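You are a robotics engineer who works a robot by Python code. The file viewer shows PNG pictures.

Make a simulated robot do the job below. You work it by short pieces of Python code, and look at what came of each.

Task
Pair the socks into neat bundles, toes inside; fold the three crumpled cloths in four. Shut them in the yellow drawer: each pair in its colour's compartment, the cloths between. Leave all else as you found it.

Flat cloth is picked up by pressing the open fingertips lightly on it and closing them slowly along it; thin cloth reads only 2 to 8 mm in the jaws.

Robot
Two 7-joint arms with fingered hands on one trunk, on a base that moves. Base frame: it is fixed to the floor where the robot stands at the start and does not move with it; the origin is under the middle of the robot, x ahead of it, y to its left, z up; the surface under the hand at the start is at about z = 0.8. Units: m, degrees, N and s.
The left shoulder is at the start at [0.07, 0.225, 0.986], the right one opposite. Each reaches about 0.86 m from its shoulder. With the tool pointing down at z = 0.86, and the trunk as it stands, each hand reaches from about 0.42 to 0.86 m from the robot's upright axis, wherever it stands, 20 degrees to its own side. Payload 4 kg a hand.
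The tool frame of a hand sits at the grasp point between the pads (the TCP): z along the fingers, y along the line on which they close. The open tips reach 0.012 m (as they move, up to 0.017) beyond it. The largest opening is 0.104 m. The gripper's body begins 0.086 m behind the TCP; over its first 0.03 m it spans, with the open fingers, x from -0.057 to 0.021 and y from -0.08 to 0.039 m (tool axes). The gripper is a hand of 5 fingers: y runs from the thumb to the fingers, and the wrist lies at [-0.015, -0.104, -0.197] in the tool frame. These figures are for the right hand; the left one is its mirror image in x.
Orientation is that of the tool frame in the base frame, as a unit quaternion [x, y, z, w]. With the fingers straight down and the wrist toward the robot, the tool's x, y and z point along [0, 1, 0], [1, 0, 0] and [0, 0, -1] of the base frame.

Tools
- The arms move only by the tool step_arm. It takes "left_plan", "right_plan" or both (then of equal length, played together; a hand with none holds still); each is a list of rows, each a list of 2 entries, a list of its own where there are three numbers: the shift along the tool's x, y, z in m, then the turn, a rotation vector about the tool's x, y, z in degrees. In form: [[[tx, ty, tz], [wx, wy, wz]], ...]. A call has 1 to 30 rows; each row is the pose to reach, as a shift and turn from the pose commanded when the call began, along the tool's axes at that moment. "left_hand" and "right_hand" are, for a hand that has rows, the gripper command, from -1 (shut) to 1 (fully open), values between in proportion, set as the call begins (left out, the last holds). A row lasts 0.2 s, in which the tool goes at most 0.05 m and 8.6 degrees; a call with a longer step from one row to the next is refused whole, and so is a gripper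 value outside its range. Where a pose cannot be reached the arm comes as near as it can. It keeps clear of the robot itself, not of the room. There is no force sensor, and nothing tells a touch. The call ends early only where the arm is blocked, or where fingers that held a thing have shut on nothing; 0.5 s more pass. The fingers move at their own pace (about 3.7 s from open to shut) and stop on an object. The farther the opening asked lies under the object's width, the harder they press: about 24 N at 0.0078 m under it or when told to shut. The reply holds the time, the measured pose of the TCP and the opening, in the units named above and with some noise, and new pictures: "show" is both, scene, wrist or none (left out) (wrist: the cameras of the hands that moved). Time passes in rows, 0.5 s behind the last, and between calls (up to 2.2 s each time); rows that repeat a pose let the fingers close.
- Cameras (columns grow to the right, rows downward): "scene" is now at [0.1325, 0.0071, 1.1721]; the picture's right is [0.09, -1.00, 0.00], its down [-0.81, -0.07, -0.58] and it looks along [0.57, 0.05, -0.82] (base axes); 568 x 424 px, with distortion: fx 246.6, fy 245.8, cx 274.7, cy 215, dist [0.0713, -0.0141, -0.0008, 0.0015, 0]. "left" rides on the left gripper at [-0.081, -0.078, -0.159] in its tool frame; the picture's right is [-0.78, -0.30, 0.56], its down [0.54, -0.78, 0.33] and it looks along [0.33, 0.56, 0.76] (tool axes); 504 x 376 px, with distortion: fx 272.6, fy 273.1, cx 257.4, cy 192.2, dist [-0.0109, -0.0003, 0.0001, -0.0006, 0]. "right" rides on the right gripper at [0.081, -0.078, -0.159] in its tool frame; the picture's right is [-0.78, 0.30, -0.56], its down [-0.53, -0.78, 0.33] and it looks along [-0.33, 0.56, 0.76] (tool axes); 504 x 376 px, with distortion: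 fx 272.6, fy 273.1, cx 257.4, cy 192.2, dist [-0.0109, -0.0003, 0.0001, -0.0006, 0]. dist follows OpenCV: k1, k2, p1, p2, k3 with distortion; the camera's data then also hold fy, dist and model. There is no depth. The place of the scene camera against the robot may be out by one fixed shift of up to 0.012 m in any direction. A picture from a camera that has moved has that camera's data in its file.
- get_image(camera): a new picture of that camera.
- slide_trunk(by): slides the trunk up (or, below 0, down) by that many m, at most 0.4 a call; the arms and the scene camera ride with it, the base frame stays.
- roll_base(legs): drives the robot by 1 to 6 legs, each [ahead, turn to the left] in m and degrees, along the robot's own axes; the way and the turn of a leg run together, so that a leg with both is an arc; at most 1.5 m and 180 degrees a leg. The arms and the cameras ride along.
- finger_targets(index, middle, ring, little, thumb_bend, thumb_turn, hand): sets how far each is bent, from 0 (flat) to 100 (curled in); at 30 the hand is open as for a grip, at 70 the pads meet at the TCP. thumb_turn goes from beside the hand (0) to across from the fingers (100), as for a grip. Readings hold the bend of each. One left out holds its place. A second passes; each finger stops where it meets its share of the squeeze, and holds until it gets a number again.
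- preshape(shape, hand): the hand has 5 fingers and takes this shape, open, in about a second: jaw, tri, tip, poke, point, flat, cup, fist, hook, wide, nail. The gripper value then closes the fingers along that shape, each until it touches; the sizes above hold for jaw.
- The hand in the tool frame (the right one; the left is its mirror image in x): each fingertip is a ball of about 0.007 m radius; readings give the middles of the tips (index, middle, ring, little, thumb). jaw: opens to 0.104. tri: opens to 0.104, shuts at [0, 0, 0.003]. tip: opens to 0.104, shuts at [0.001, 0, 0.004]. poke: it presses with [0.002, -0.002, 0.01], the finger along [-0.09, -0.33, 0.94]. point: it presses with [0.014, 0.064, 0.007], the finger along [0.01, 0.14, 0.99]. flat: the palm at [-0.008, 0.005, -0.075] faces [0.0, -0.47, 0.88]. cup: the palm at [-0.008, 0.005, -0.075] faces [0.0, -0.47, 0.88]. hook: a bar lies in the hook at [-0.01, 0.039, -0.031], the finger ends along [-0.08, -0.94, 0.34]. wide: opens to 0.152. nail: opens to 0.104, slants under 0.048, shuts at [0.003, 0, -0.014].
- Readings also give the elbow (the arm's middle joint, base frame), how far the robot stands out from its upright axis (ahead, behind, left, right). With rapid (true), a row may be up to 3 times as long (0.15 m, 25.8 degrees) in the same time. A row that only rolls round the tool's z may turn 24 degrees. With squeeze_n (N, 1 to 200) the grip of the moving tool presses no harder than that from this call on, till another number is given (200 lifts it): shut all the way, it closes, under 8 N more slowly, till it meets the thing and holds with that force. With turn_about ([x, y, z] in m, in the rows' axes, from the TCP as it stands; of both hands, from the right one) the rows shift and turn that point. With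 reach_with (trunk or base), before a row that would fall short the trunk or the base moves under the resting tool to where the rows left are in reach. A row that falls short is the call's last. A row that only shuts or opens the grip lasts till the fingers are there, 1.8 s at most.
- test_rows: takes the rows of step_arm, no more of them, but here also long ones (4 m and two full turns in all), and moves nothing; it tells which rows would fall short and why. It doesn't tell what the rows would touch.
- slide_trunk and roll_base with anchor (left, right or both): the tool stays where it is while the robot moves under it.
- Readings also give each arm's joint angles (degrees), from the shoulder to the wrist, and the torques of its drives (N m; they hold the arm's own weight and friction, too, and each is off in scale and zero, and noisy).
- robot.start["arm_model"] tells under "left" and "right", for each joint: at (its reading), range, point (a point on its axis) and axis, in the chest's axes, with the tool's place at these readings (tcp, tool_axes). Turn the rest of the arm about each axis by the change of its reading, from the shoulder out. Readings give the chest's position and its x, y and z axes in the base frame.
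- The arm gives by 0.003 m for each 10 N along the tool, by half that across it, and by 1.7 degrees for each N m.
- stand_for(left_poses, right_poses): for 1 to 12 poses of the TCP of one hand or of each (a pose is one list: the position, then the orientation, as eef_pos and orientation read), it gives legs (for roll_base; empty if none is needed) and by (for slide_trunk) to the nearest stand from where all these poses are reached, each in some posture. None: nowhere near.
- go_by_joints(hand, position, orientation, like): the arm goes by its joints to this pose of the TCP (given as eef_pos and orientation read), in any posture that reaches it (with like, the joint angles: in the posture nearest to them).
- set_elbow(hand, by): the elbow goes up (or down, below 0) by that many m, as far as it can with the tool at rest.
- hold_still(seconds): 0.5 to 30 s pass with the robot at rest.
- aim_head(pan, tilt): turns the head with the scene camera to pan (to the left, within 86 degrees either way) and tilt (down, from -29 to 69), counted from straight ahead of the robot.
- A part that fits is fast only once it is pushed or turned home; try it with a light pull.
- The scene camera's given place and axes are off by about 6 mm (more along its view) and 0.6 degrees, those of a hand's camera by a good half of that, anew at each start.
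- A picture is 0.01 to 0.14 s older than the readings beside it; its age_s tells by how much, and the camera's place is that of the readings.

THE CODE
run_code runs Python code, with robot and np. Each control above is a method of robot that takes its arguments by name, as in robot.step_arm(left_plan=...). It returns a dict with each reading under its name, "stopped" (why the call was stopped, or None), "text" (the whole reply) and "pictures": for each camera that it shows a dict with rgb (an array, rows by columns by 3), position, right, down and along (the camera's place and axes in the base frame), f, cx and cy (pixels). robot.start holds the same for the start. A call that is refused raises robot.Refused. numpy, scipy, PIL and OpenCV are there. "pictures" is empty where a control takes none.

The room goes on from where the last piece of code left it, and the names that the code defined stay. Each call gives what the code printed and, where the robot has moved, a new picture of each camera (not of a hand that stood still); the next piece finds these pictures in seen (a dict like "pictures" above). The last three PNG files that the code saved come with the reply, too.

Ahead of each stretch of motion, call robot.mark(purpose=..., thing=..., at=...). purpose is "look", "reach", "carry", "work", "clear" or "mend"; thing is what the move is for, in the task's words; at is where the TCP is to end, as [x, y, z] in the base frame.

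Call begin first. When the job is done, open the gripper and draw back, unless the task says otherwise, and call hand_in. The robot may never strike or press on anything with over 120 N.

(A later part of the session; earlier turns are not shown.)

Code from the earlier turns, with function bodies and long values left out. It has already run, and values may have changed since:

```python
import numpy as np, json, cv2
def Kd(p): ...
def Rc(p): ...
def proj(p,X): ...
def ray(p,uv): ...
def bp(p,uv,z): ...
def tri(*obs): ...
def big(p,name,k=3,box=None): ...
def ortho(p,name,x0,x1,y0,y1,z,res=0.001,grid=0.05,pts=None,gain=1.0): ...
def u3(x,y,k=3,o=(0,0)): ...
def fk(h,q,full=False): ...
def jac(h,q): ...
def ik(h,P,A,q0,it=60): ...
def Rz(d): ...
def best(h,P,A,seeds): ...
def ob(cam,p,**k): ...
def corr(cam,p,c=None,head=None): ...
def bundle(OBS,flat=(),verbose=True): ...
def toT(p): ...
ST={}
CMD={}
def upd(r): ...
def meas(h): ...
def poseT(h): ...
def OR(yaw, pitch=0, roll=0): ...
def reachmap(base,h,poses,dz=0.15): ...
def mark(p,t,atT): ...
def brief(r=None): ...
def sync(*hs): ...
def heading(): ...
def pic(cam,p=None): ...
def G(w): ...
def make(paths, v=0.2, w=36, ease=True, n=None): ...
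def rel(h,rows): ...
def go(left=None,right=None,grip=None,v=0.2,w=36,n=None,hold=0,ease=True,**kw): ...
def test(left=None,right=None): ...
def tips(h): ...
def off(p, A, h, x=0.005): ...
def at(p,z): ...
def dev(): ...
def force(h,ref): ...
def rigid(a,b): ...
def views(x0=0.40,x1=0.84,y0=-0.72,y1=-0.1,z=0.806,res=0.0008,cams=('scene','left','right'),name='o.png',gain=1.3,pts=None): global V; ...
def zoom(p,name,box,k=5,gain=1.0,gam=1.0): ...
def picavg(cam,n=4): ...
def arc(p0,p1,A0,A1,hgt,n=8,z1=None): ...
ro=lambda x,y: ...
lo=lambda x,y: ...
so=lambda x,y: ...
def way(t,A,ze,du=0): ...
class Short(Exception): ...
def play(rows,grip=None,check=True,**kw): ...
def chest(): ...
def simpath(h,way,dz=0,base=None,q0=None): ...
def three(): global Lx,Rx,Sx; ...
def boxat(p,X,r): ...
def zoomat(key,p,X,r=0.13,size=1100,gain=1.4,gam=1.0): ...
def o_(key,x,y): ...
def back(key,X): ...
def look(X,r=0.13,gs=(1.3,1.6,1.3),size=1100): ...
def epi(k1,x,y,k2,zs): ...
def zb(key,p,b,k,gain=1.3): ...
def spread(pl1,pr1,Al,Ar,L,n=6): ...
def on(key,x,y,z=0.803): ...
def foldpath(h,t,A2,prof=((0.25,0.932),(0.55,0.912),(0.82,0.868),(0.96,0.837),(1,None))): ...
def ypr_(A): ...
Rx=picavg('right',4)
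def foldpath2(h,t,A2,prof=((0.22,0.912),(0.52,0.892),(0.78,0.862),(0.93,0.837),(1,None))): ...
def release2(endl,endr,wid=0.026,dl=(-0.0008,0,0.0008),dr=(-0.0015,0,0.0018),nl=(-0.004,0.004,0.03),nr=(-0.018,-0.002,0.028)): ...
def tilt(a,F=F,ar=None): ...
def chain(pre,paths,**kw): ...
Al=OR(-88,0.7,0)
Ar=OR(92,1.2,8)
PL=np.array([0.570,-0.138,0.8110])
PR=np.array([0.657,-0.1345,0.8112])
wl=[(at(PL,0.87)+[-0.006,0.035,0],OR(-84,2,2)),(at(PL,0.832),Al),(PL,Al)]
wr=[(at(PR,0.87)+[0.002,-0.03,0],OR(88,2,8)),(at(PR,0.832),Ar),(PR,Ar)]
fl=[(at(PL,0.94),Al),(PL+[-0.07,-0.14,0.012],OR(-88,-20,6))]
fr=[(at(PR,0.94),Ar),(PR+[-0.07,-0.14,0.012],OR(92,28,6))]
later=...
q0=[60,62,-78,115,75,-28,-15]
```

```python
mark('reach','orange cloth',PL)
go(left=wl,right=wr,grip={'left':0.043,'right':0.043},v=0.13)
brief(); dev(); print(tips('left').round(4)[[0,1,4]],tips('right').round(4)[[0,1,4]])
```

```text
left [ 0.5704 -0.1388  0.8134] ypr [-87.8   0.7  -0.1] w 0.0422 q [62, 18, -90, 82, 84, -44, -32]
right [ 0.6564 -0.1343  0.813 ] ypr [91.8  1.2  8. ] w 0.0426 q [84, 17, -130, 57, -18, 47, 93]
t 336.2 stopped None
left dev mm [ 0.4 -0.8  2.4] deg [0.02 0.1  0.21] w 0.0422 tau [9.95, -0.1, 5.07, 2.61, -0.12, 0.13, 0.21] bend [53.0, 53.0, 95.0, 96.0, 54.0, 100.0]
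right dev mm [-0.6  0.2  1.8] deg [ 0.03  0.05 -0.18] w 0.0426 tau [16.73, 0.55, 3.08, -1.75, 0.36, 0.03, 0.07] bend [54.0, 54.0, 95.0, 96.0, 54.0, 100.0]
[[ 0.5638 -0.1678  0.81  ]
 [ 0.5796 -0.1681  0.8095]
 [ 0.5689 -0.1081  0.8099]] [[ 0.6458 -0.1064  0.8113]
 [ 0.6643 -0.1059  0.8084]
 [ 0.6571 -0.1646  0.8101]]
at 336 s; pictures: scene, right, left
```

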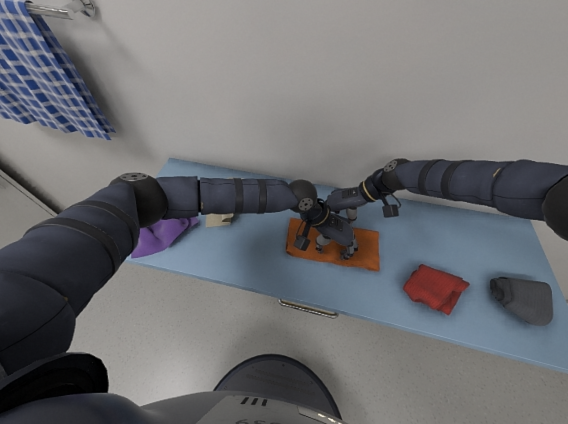

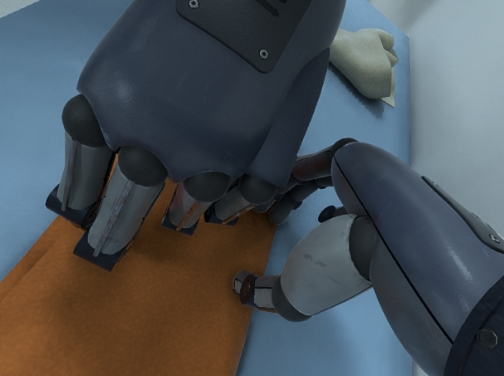

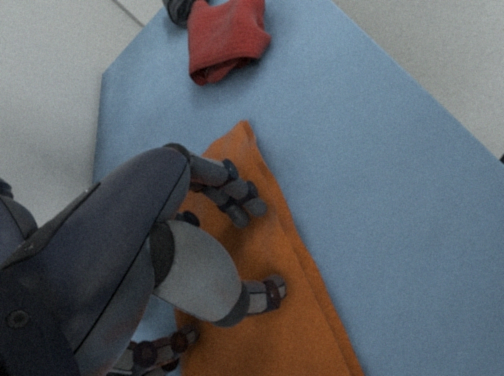

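```python
mark('work','orange cloth',at(PL,0.845))
Al=OR(-88,-0.3,3); Ar=OR(92,0.8,7)
rows={'left':[(PL+[0,0,-0.0003],Al) for k in range(10)],'right':[(PR+[0,0,-0.0005],Ar) for k in range(10)]}
play(rows,{'left':0,'right':0},squeeze_n=10)
dev()
Lx=picavg('left',6); zoomat('a',Lx,PL,0.06,800,1.8)
go(left=[(at(PL,0.848),Al)],right=[(at(PR,0.848),Ar)],v=0.08)
Lx=picavg('left',6); zoomat('l',Lx,PL+[0,0,0.02],0.12,1000,1.8)
Sx=picavg('scene',3); zoomat('s',Sx,PL+[0.02,0,0.02],0.15,1000,1.4)
```

```text
left dev mm [ 0.9 -1.1  3.4] deg [-0.05 -0.16  0.22] w 0.0 tau [8.96, 0.4, 4.31, 2.7, 0.15, -0.25, 0.21] bend [70.0, 71.0, 97.0, 98.0, 70.0, 100.0]
right dev mm [-0.6  0.5  3.4] deg [-0.16  0.09 -0.13] w 0.0 tau [15.92, 0.22, 2.73, -2.59, 0.02, -0.41, -0.1] bend [68.0, 70.0, 97.0, 99.0, 70.0, 100.0]
at 341 s; pictures: scene, right, left, a.png, l.png, s.png
```

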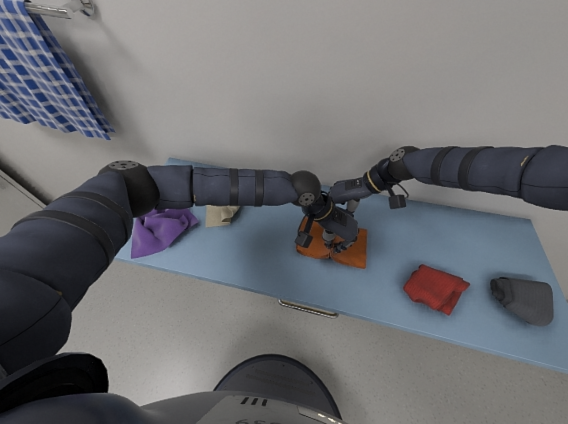

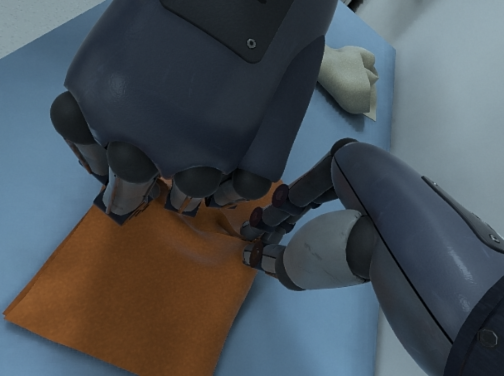

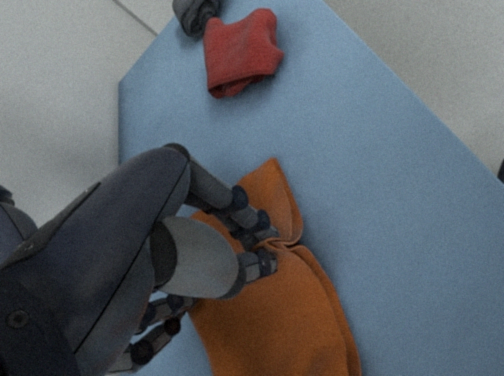

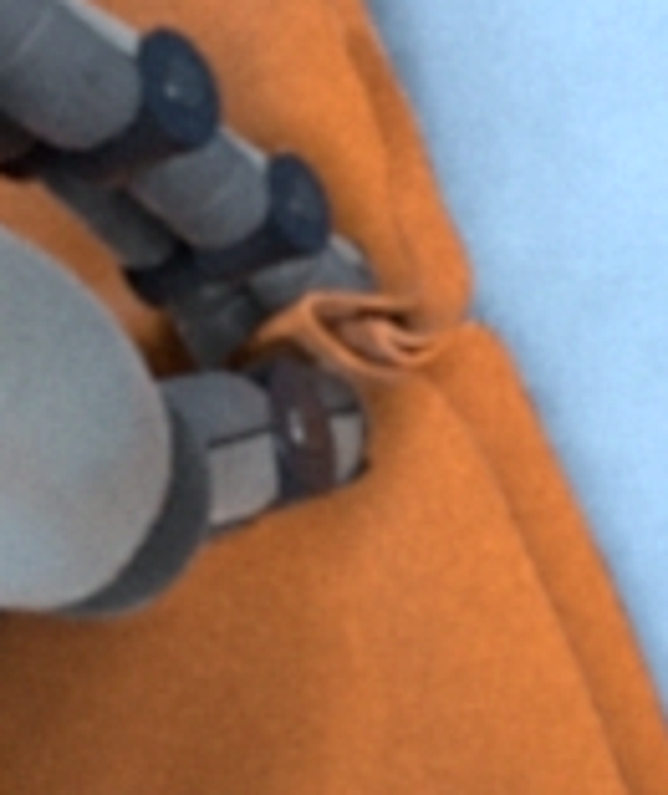

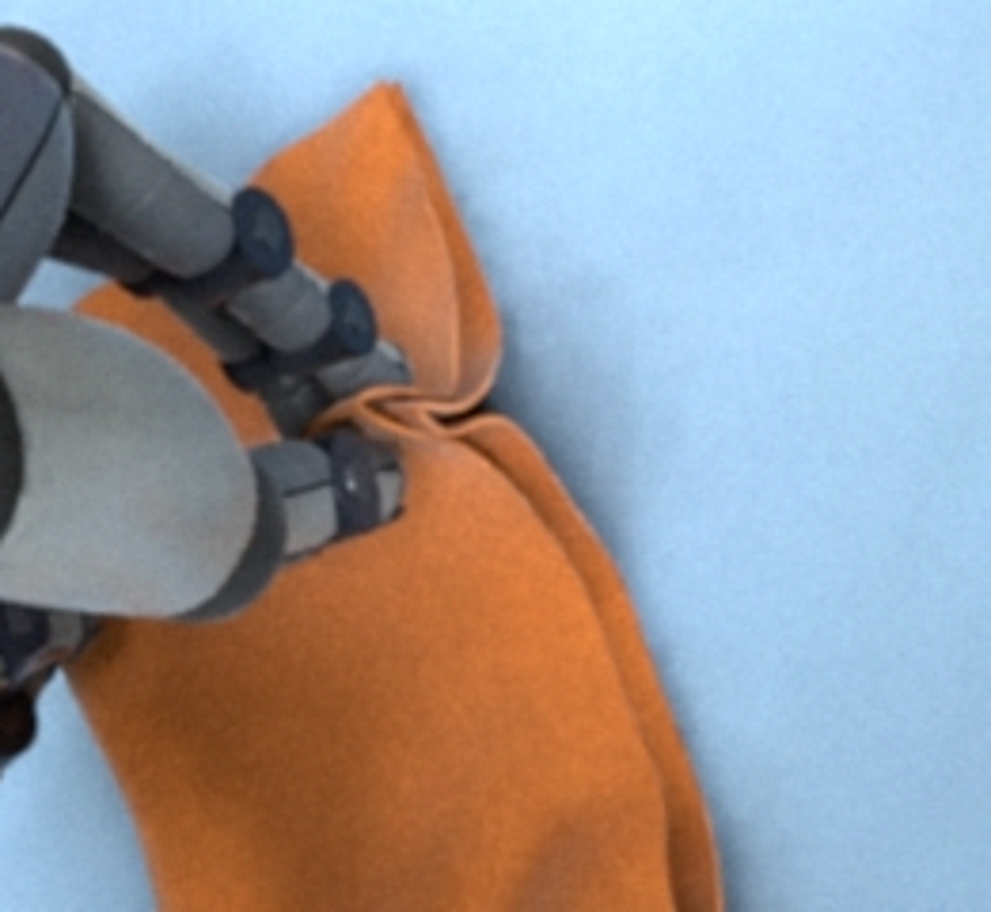

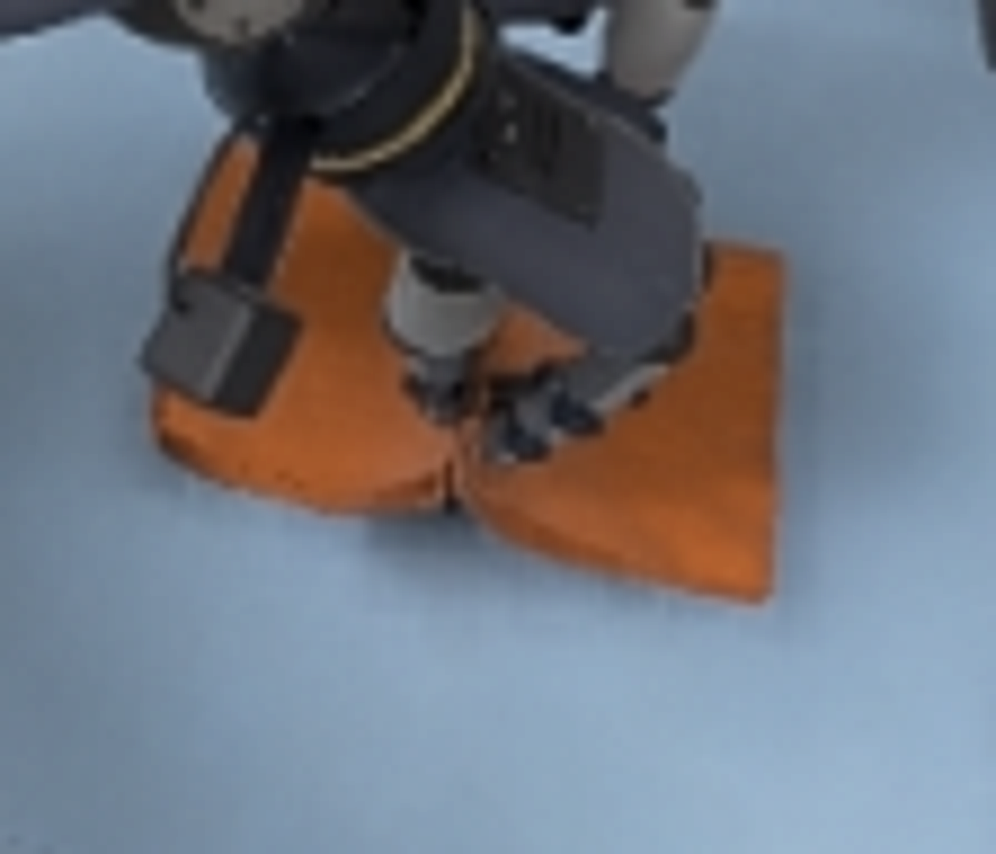

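```python
Al=OR(-88,0,5); Ar=OR(92,0,5)
wl=[(at(PL,0.90),Al),(at(PL,0.928)+[-0.018,0,0],Al),(at(PL,0.938)+[-0.07,0.0,0],Al)]
wr=[(at(PR,0.90),Ar),(at(PR,0.928)+[-0.018,0,0],Ar),(at(PR,0.938)+[-0.07,0.0,0],Ar)]
mark('work','orange cloth',wr[-1][0])
go(left=wl,right=wr,v=0.10)
brief()
for i in range(2): pic('scene')
look(np.array([0.55,-0.135,0.88]),0.13)
```

```text
left [ 0.4998 -0.1383  0.9372] ypr [-87.9  -0.2   5. ] w 0.0 q [72, 25, -89, 112, 69, -53, -2]
right [ 0.5871 -0.1344  0.9377] ypr [91.9  0.1  4.8] w 0.0 q [105, 30, -131, 94, -33, 35, 115]
t 342.8 stopped None
at 343 s; pictures: scene, right, left, r.png, l.png, s.png
```

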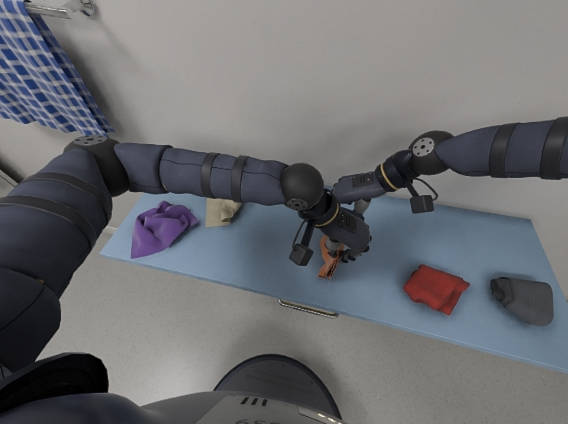

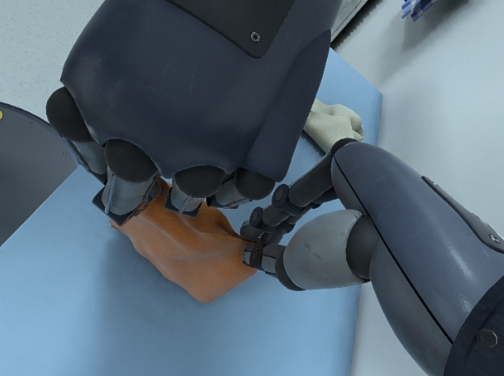

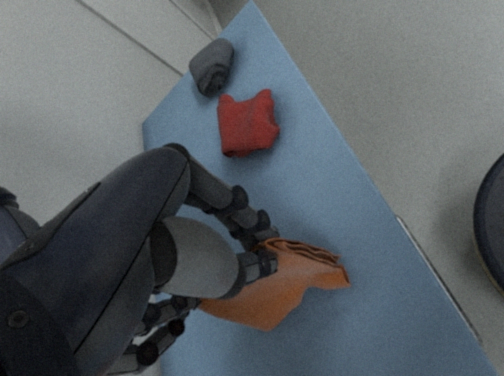

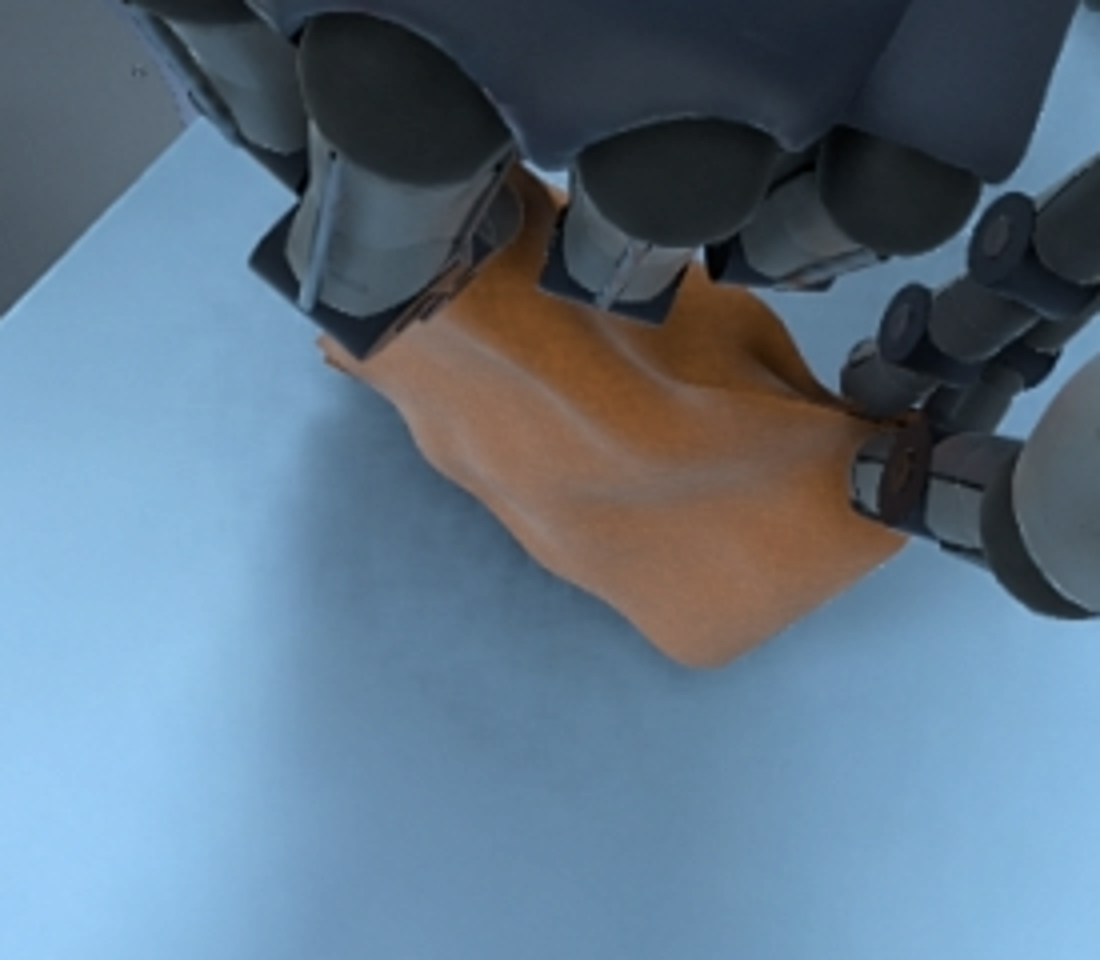

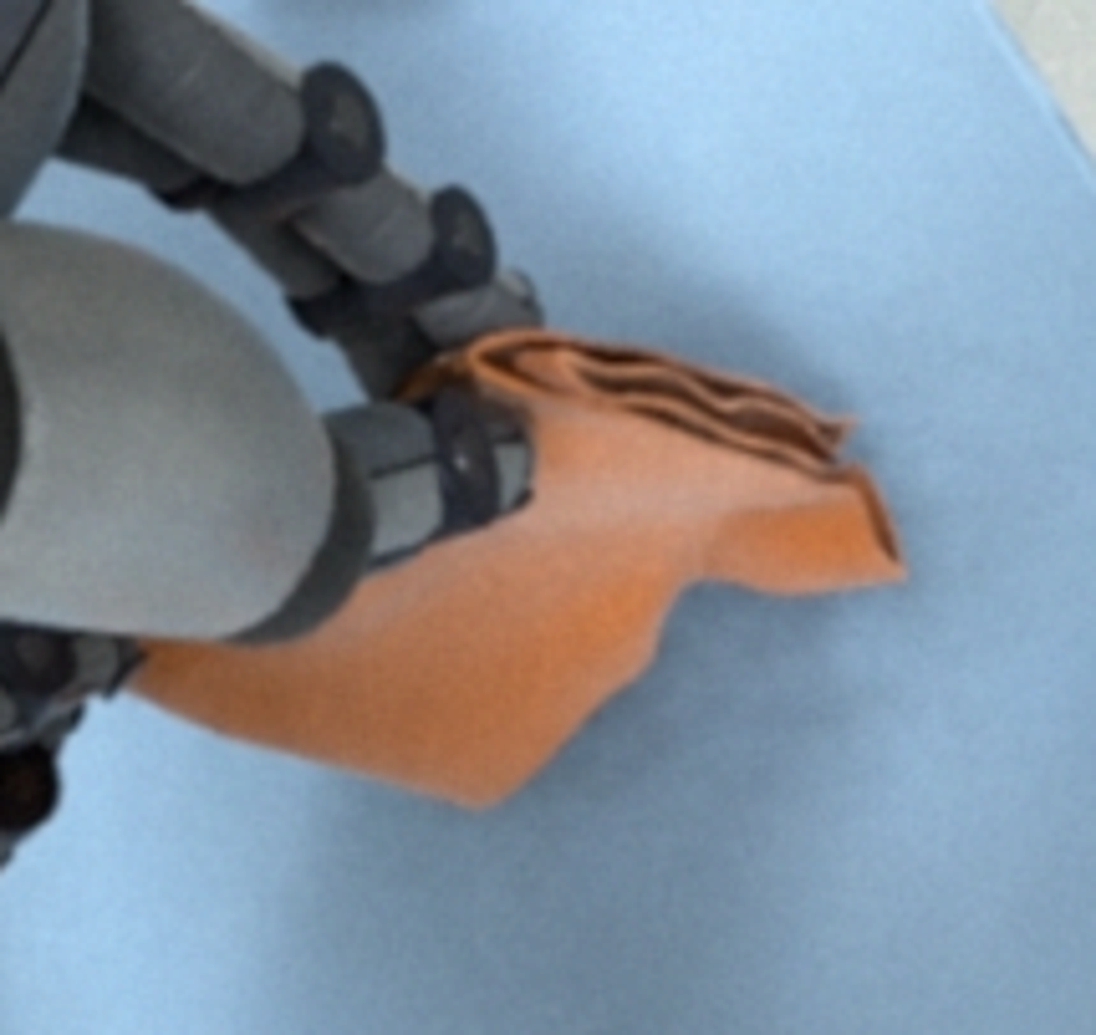

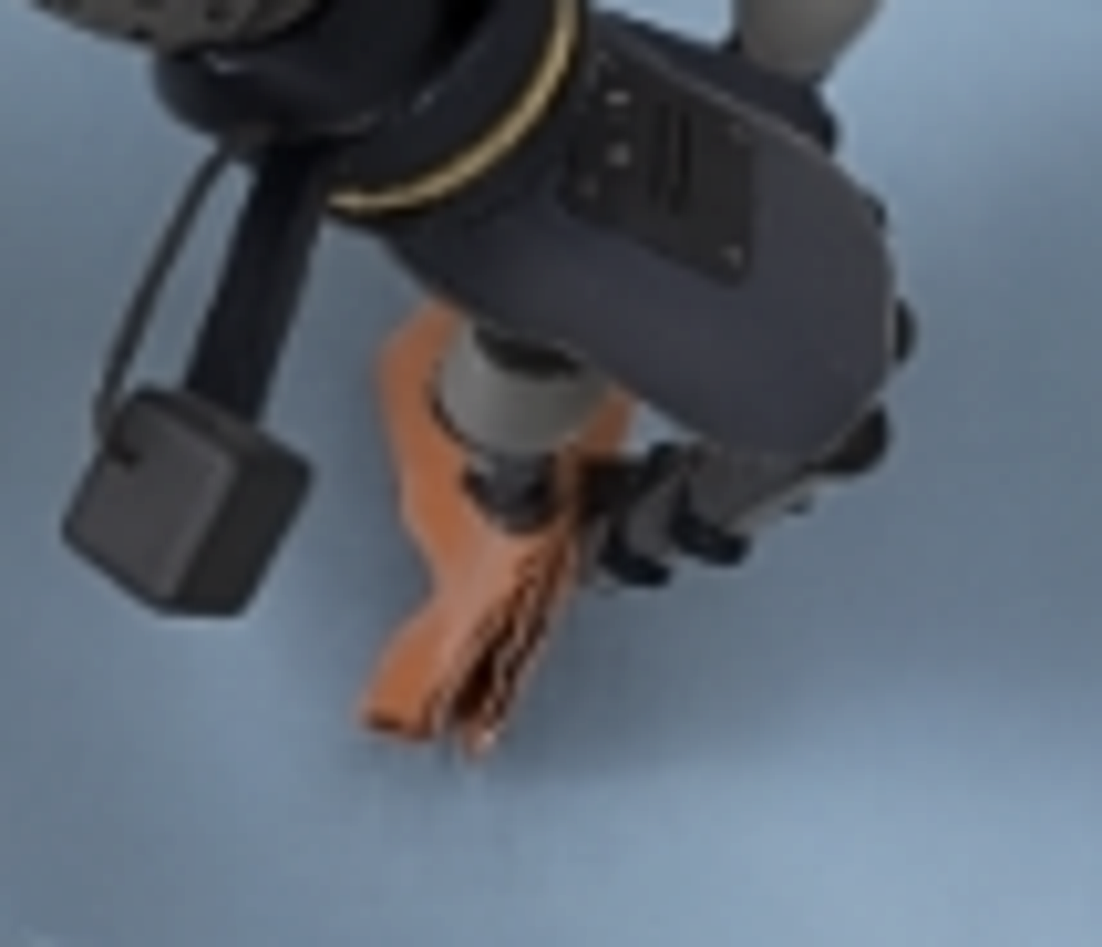

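```python
pl,Al0=CMD['left']; pr,Ar0=CMD['right']
prof=[(0.006,0.917,0.25),(-0.03,0.899,0.55),(-0.07,0.866,0.85),(-0.102,0.835,1),(-0.111,0.825,1)]
wl=[(at(pl+[0.002*k,dv,0],z),OR(-88,-16*k,5)) for dv,z,k in prof]
wr=[(at(pr+[0.002*k,dv,0],z),OR(92,27*k,5)) for dv,z,k in prof]
mark('work','orange cloth',wr[-1][0])
go(left=wl,right=wr,v=0.075,w=24)
brief(); dev()
look(np.array([0.54,-0.2,0.81]),0.12)
```

```text
left [ 0.5017 -0.25    0.8247] ypr [-87.9 -16.    5.2] w 0.0 q [62, -6, -93, 78, 59, -64, -5]
right [ 0.5893 -0.2455  0.8253] ypr [92.1 27.   4.9] w 0.0 q [67, 47, -106, 69, -15, 59, 67]
t 346.5 stopped None
left dev mm [-0.3 -1.  -0.3] deg [ 0.02 -0.19  0.02] w 0.0 tau [10.26, -2.11, 6.23, 3.67, -0.08, 0.32, 0.28] bend [70.0, 70.0, 100.0, 100.0, 70.0, 100.0]
right dev mm [ 0.3 -0.   0.3] deg [-0.02 -0.07  0.06] w 0.0 tau [14.68, 3.14, 4.76, -0.04, 0.67, 0.28, 0.07] bend [68.0, 70.0, 100.0, 100.0, 70.0, 100.0]
at 347 s; pictures: scene, right, left, r.png, l.png, s.png
```

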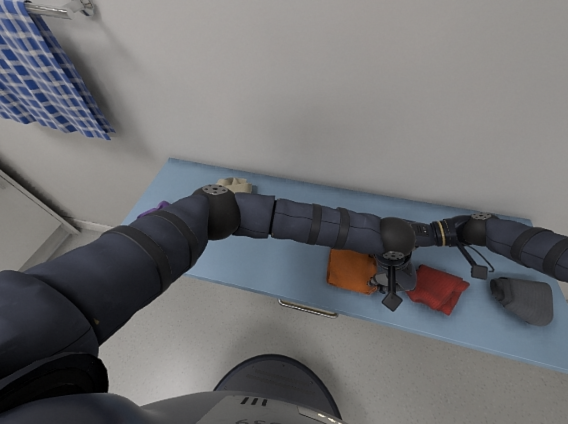

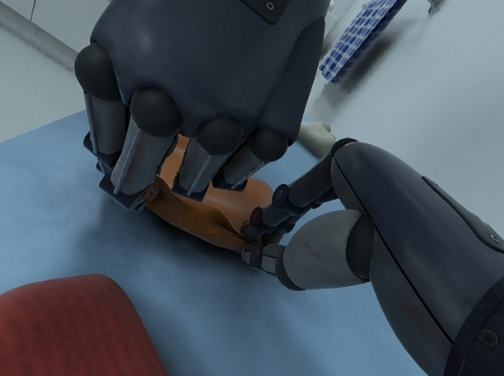

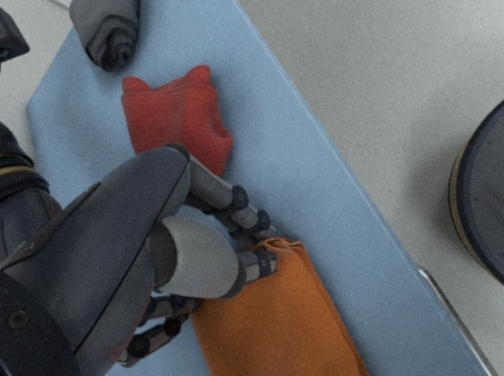

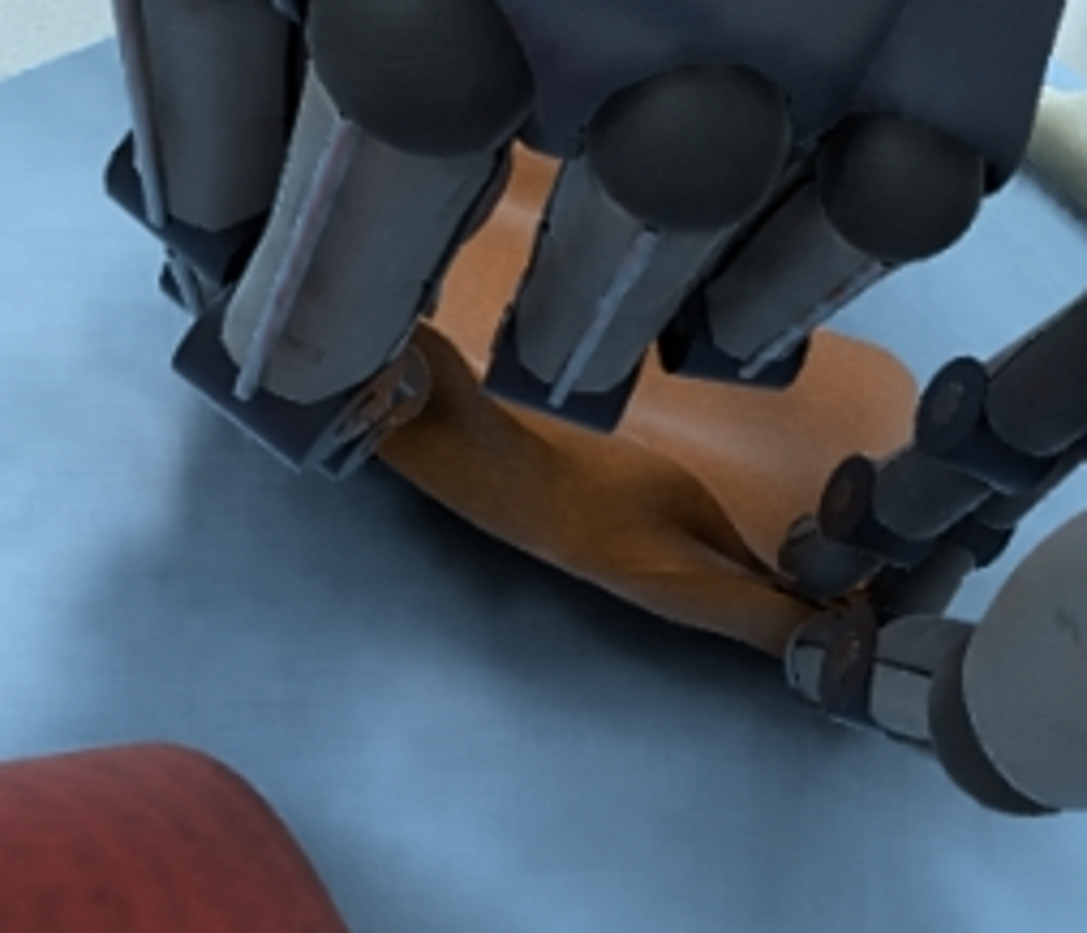

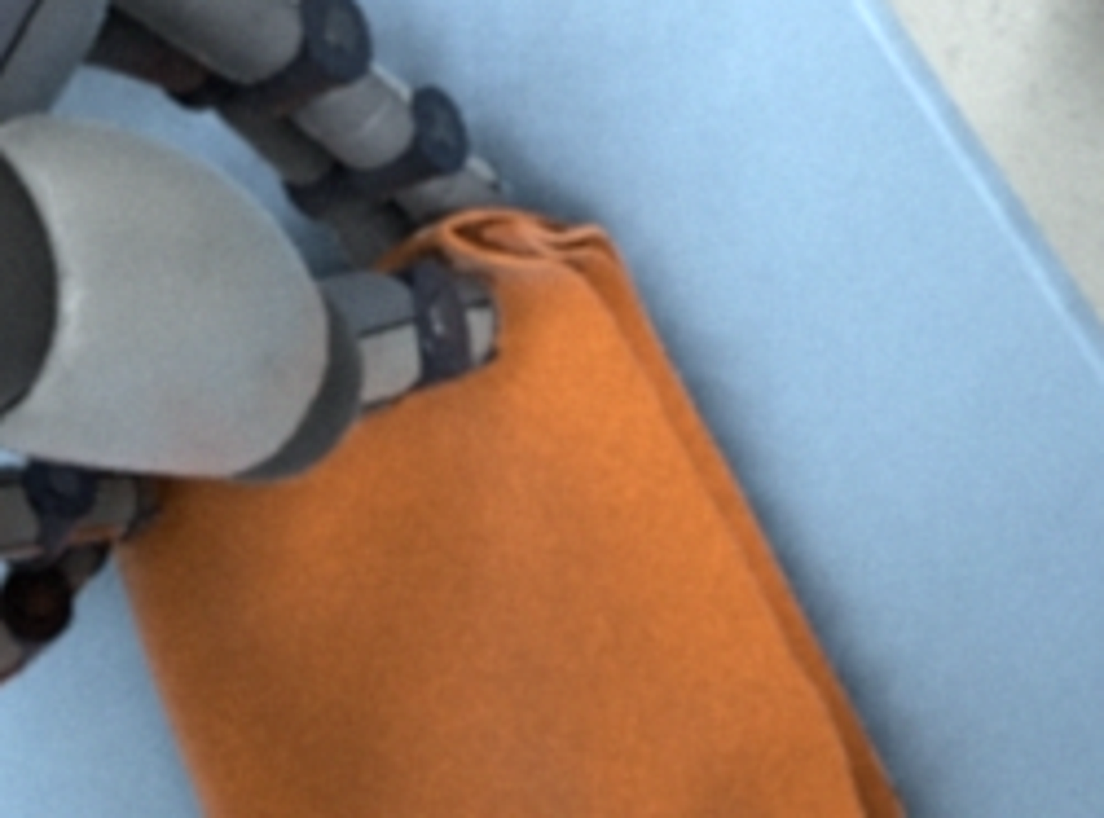

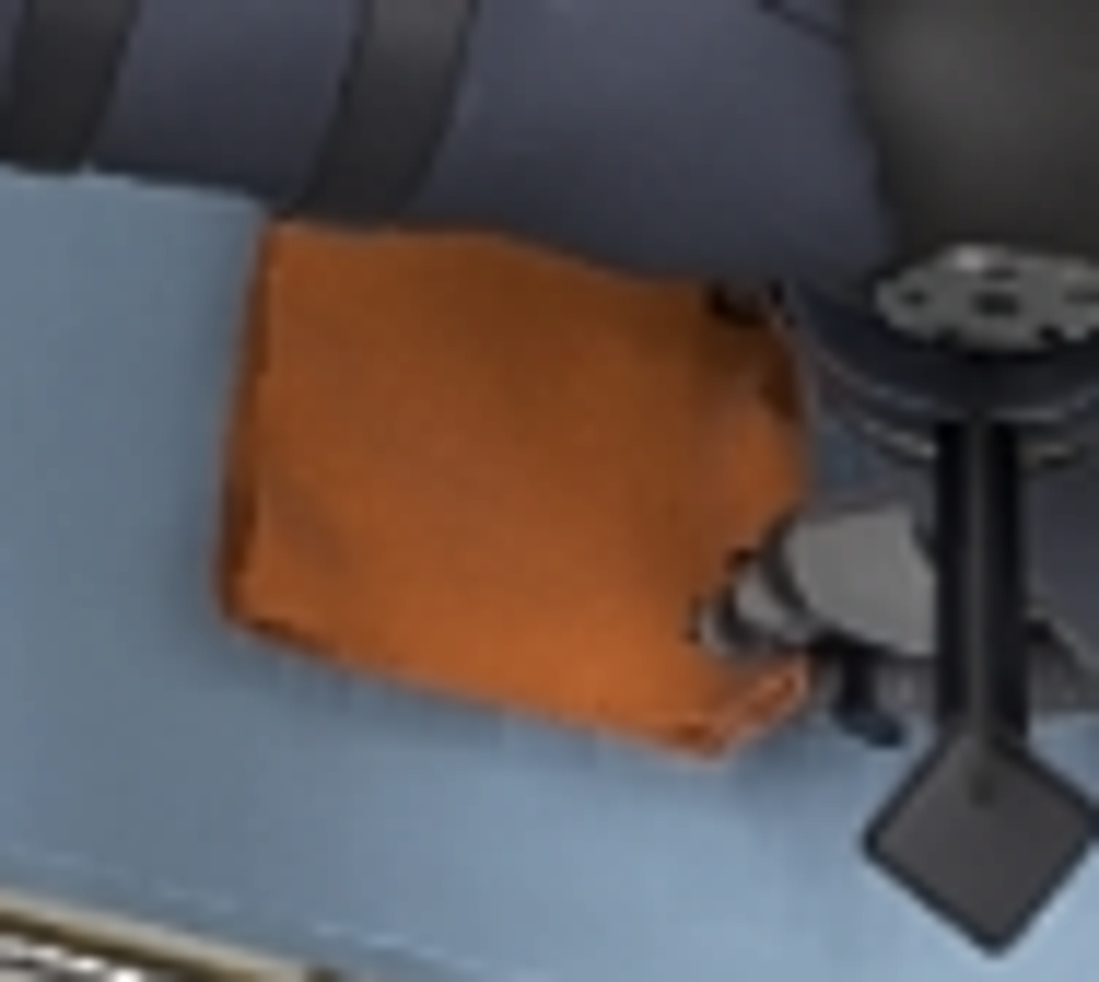

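```python
pl,Al=CMD['left']; pr,Ar=CMD['right']
pre={'left':[(pl+np.array([0,-0.002,0.001])*k,Al) for k in range(1,5)],'right':[(pr+np.array([0,-0.002,0.0012])*k,Ar) for k in range(1,5)]}
wl=[(pl+[0,-0.012,0.035],OR(-88,-10,5)),((0.50,-0.17,0.92),OR(-80,2,5)),((0.55,0.10,0.925),OR(-60,12,0))]
wr=[(pr+[0,-0.016,0.035],OR(92,22,5)),((0.60,-0.28,0.92),OR(80,15,3)),((0.62,-0.20,0.935),OR(60,18,0))]
mark('clear','orange cloth',wl[-1][0])
play(chain(pre,{'left':wl,'right':wr}),{'left':0.03,'right':0.03})
brief()
views(0.43,0.66,-0.34,-0.08,0.808,0.0005)
look(np.array([0.66,0.21,0.82]),0.12)
```

```text
left [0.5498 0.0994 0.9252] ypr [-60.1  11.8  -0.1] w 0.0307 q [54, 68, -75, 117, 86, -33, -21]
right [ 0.6201 -0.2007  0.9352] ypr [59.8 18.1  0. ] w 0.0301 q [100, 52, -131, 108, -36, 4, 120]
t 350.3 stopped None
at 350 s; pictures: scene, right, left, r.png, l.png, s.png
```

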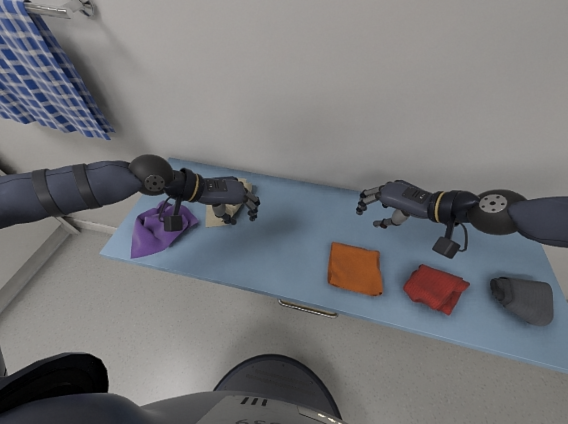

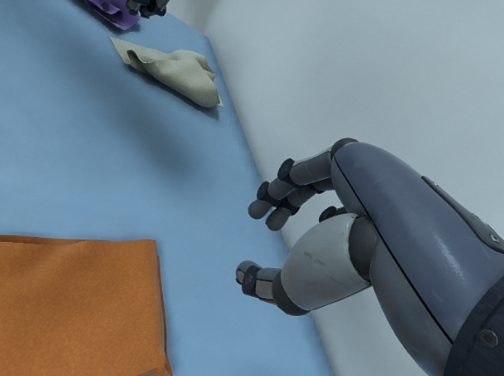

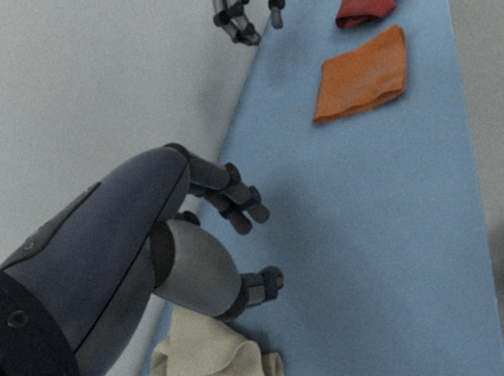

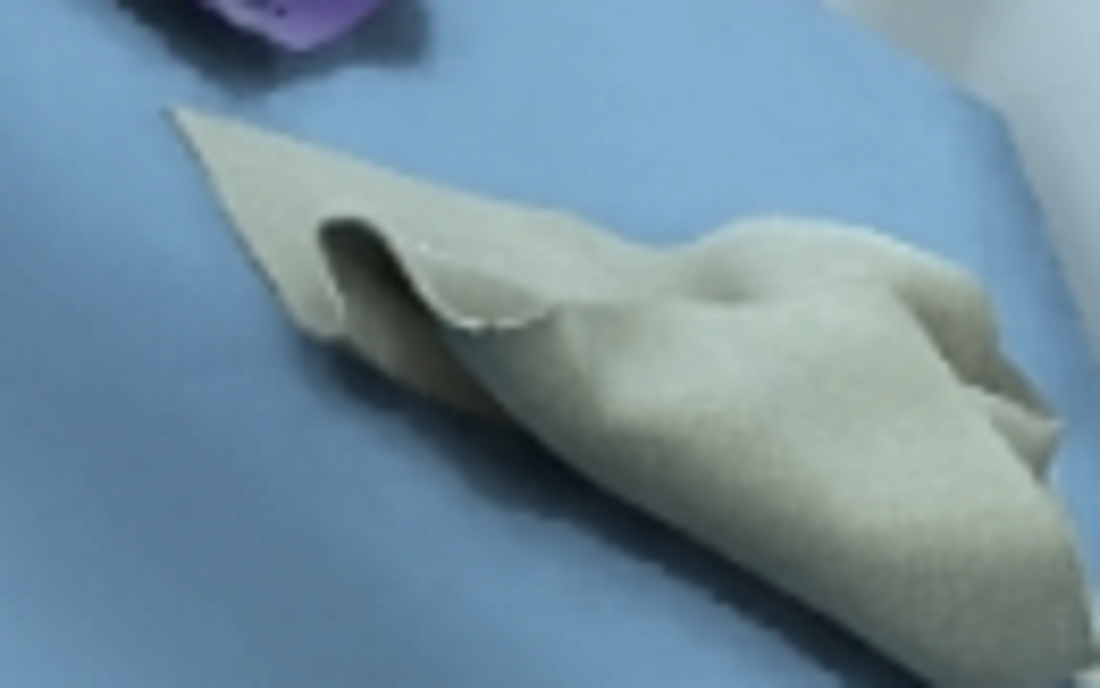

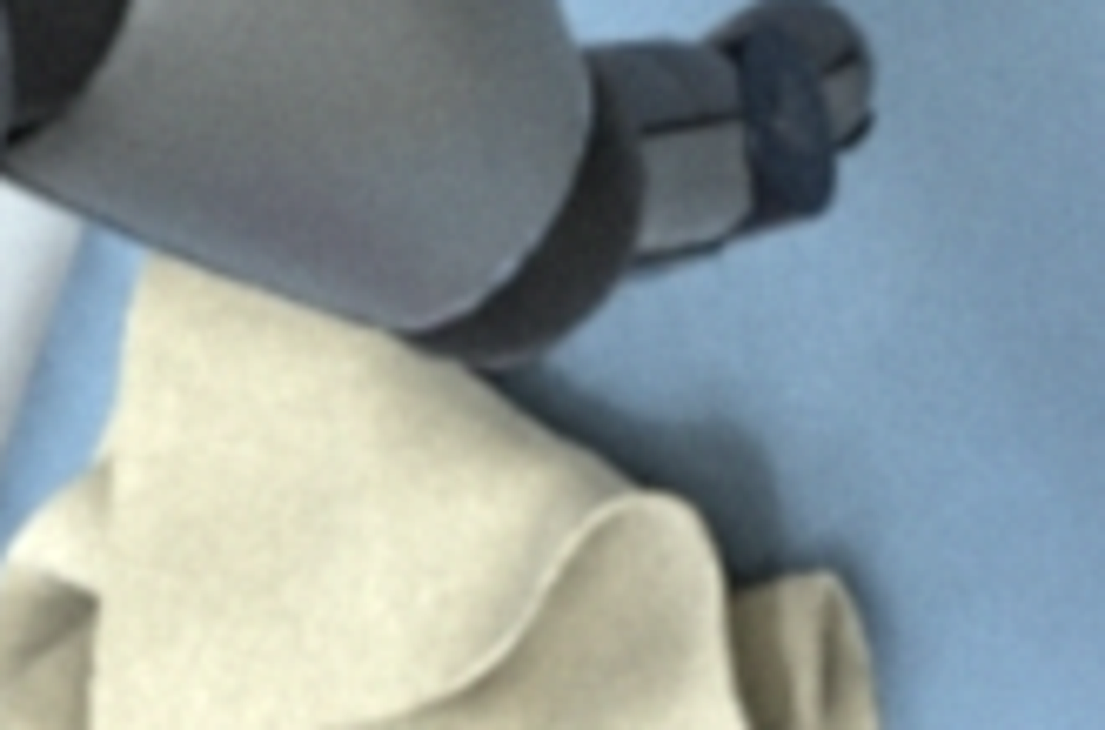

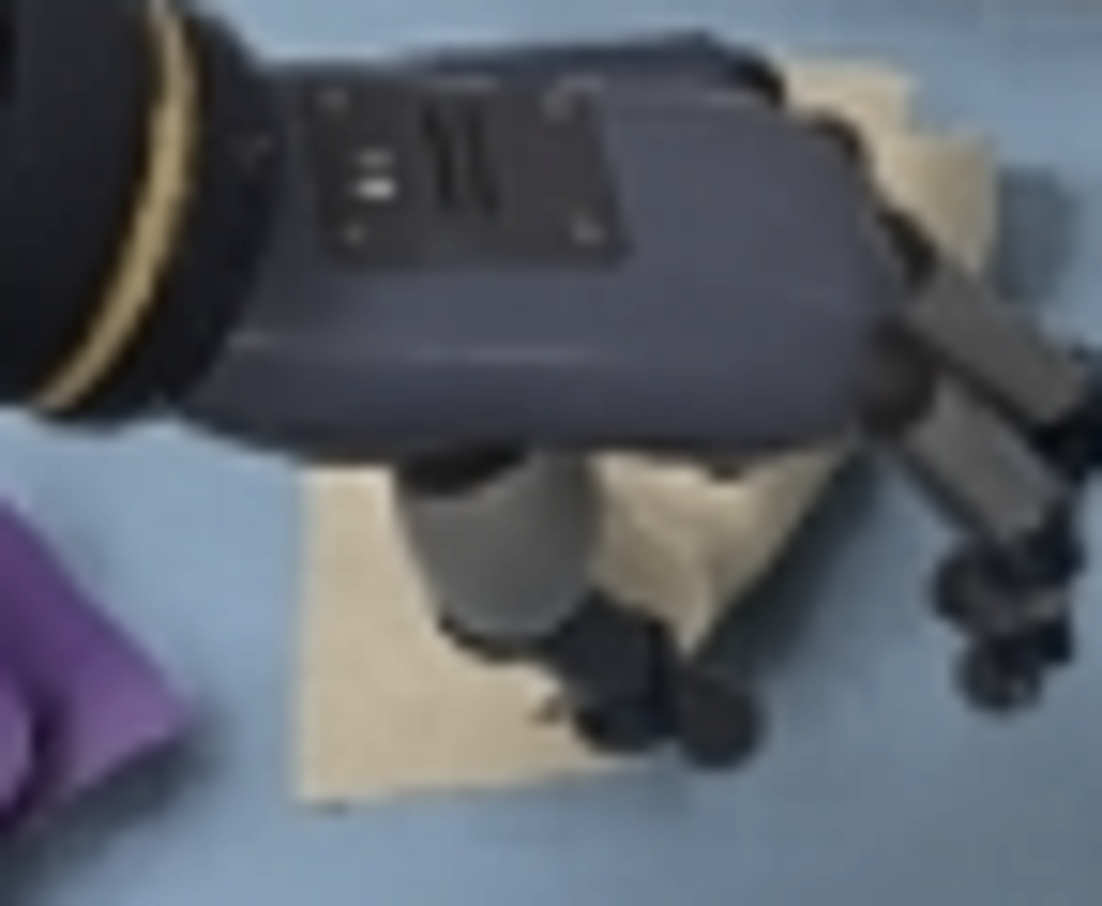

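View /tmp/o.png

```text
The path /tmp/o.png does not exist. Please provide a valid path.
```

```python
import os; print(os.getcwd())
print(tri(o_('r',168,106),o_('s',298,808)),on('s',298,808),on('s',302,470),on('s',600,772),on('r',310,338))
views(0.43,0.66,-0.34,-0.08,0.810,0.0005)
zoomat('a',Lx,np.array([0.54,-0.2,0.81]),0.09,900,1.7)
zoomat('b',Rx,np.array([0.54,-0.18,0.81]),0.09,900,1.5)
```

```text
/workdir/runs/start0
(array([0.5702, 0.2329, 0.8044]), [0.0007, 0.0007]) [0.57016192 0.23329402 0.803     ] [0.6488557  0.26531773 0.803     ] [0.59207026 0.17890404 0.803     ] [0.59532713 0.17698913 0.803     ]
at 350 s; pictures: o.png, a.png, b.png
```

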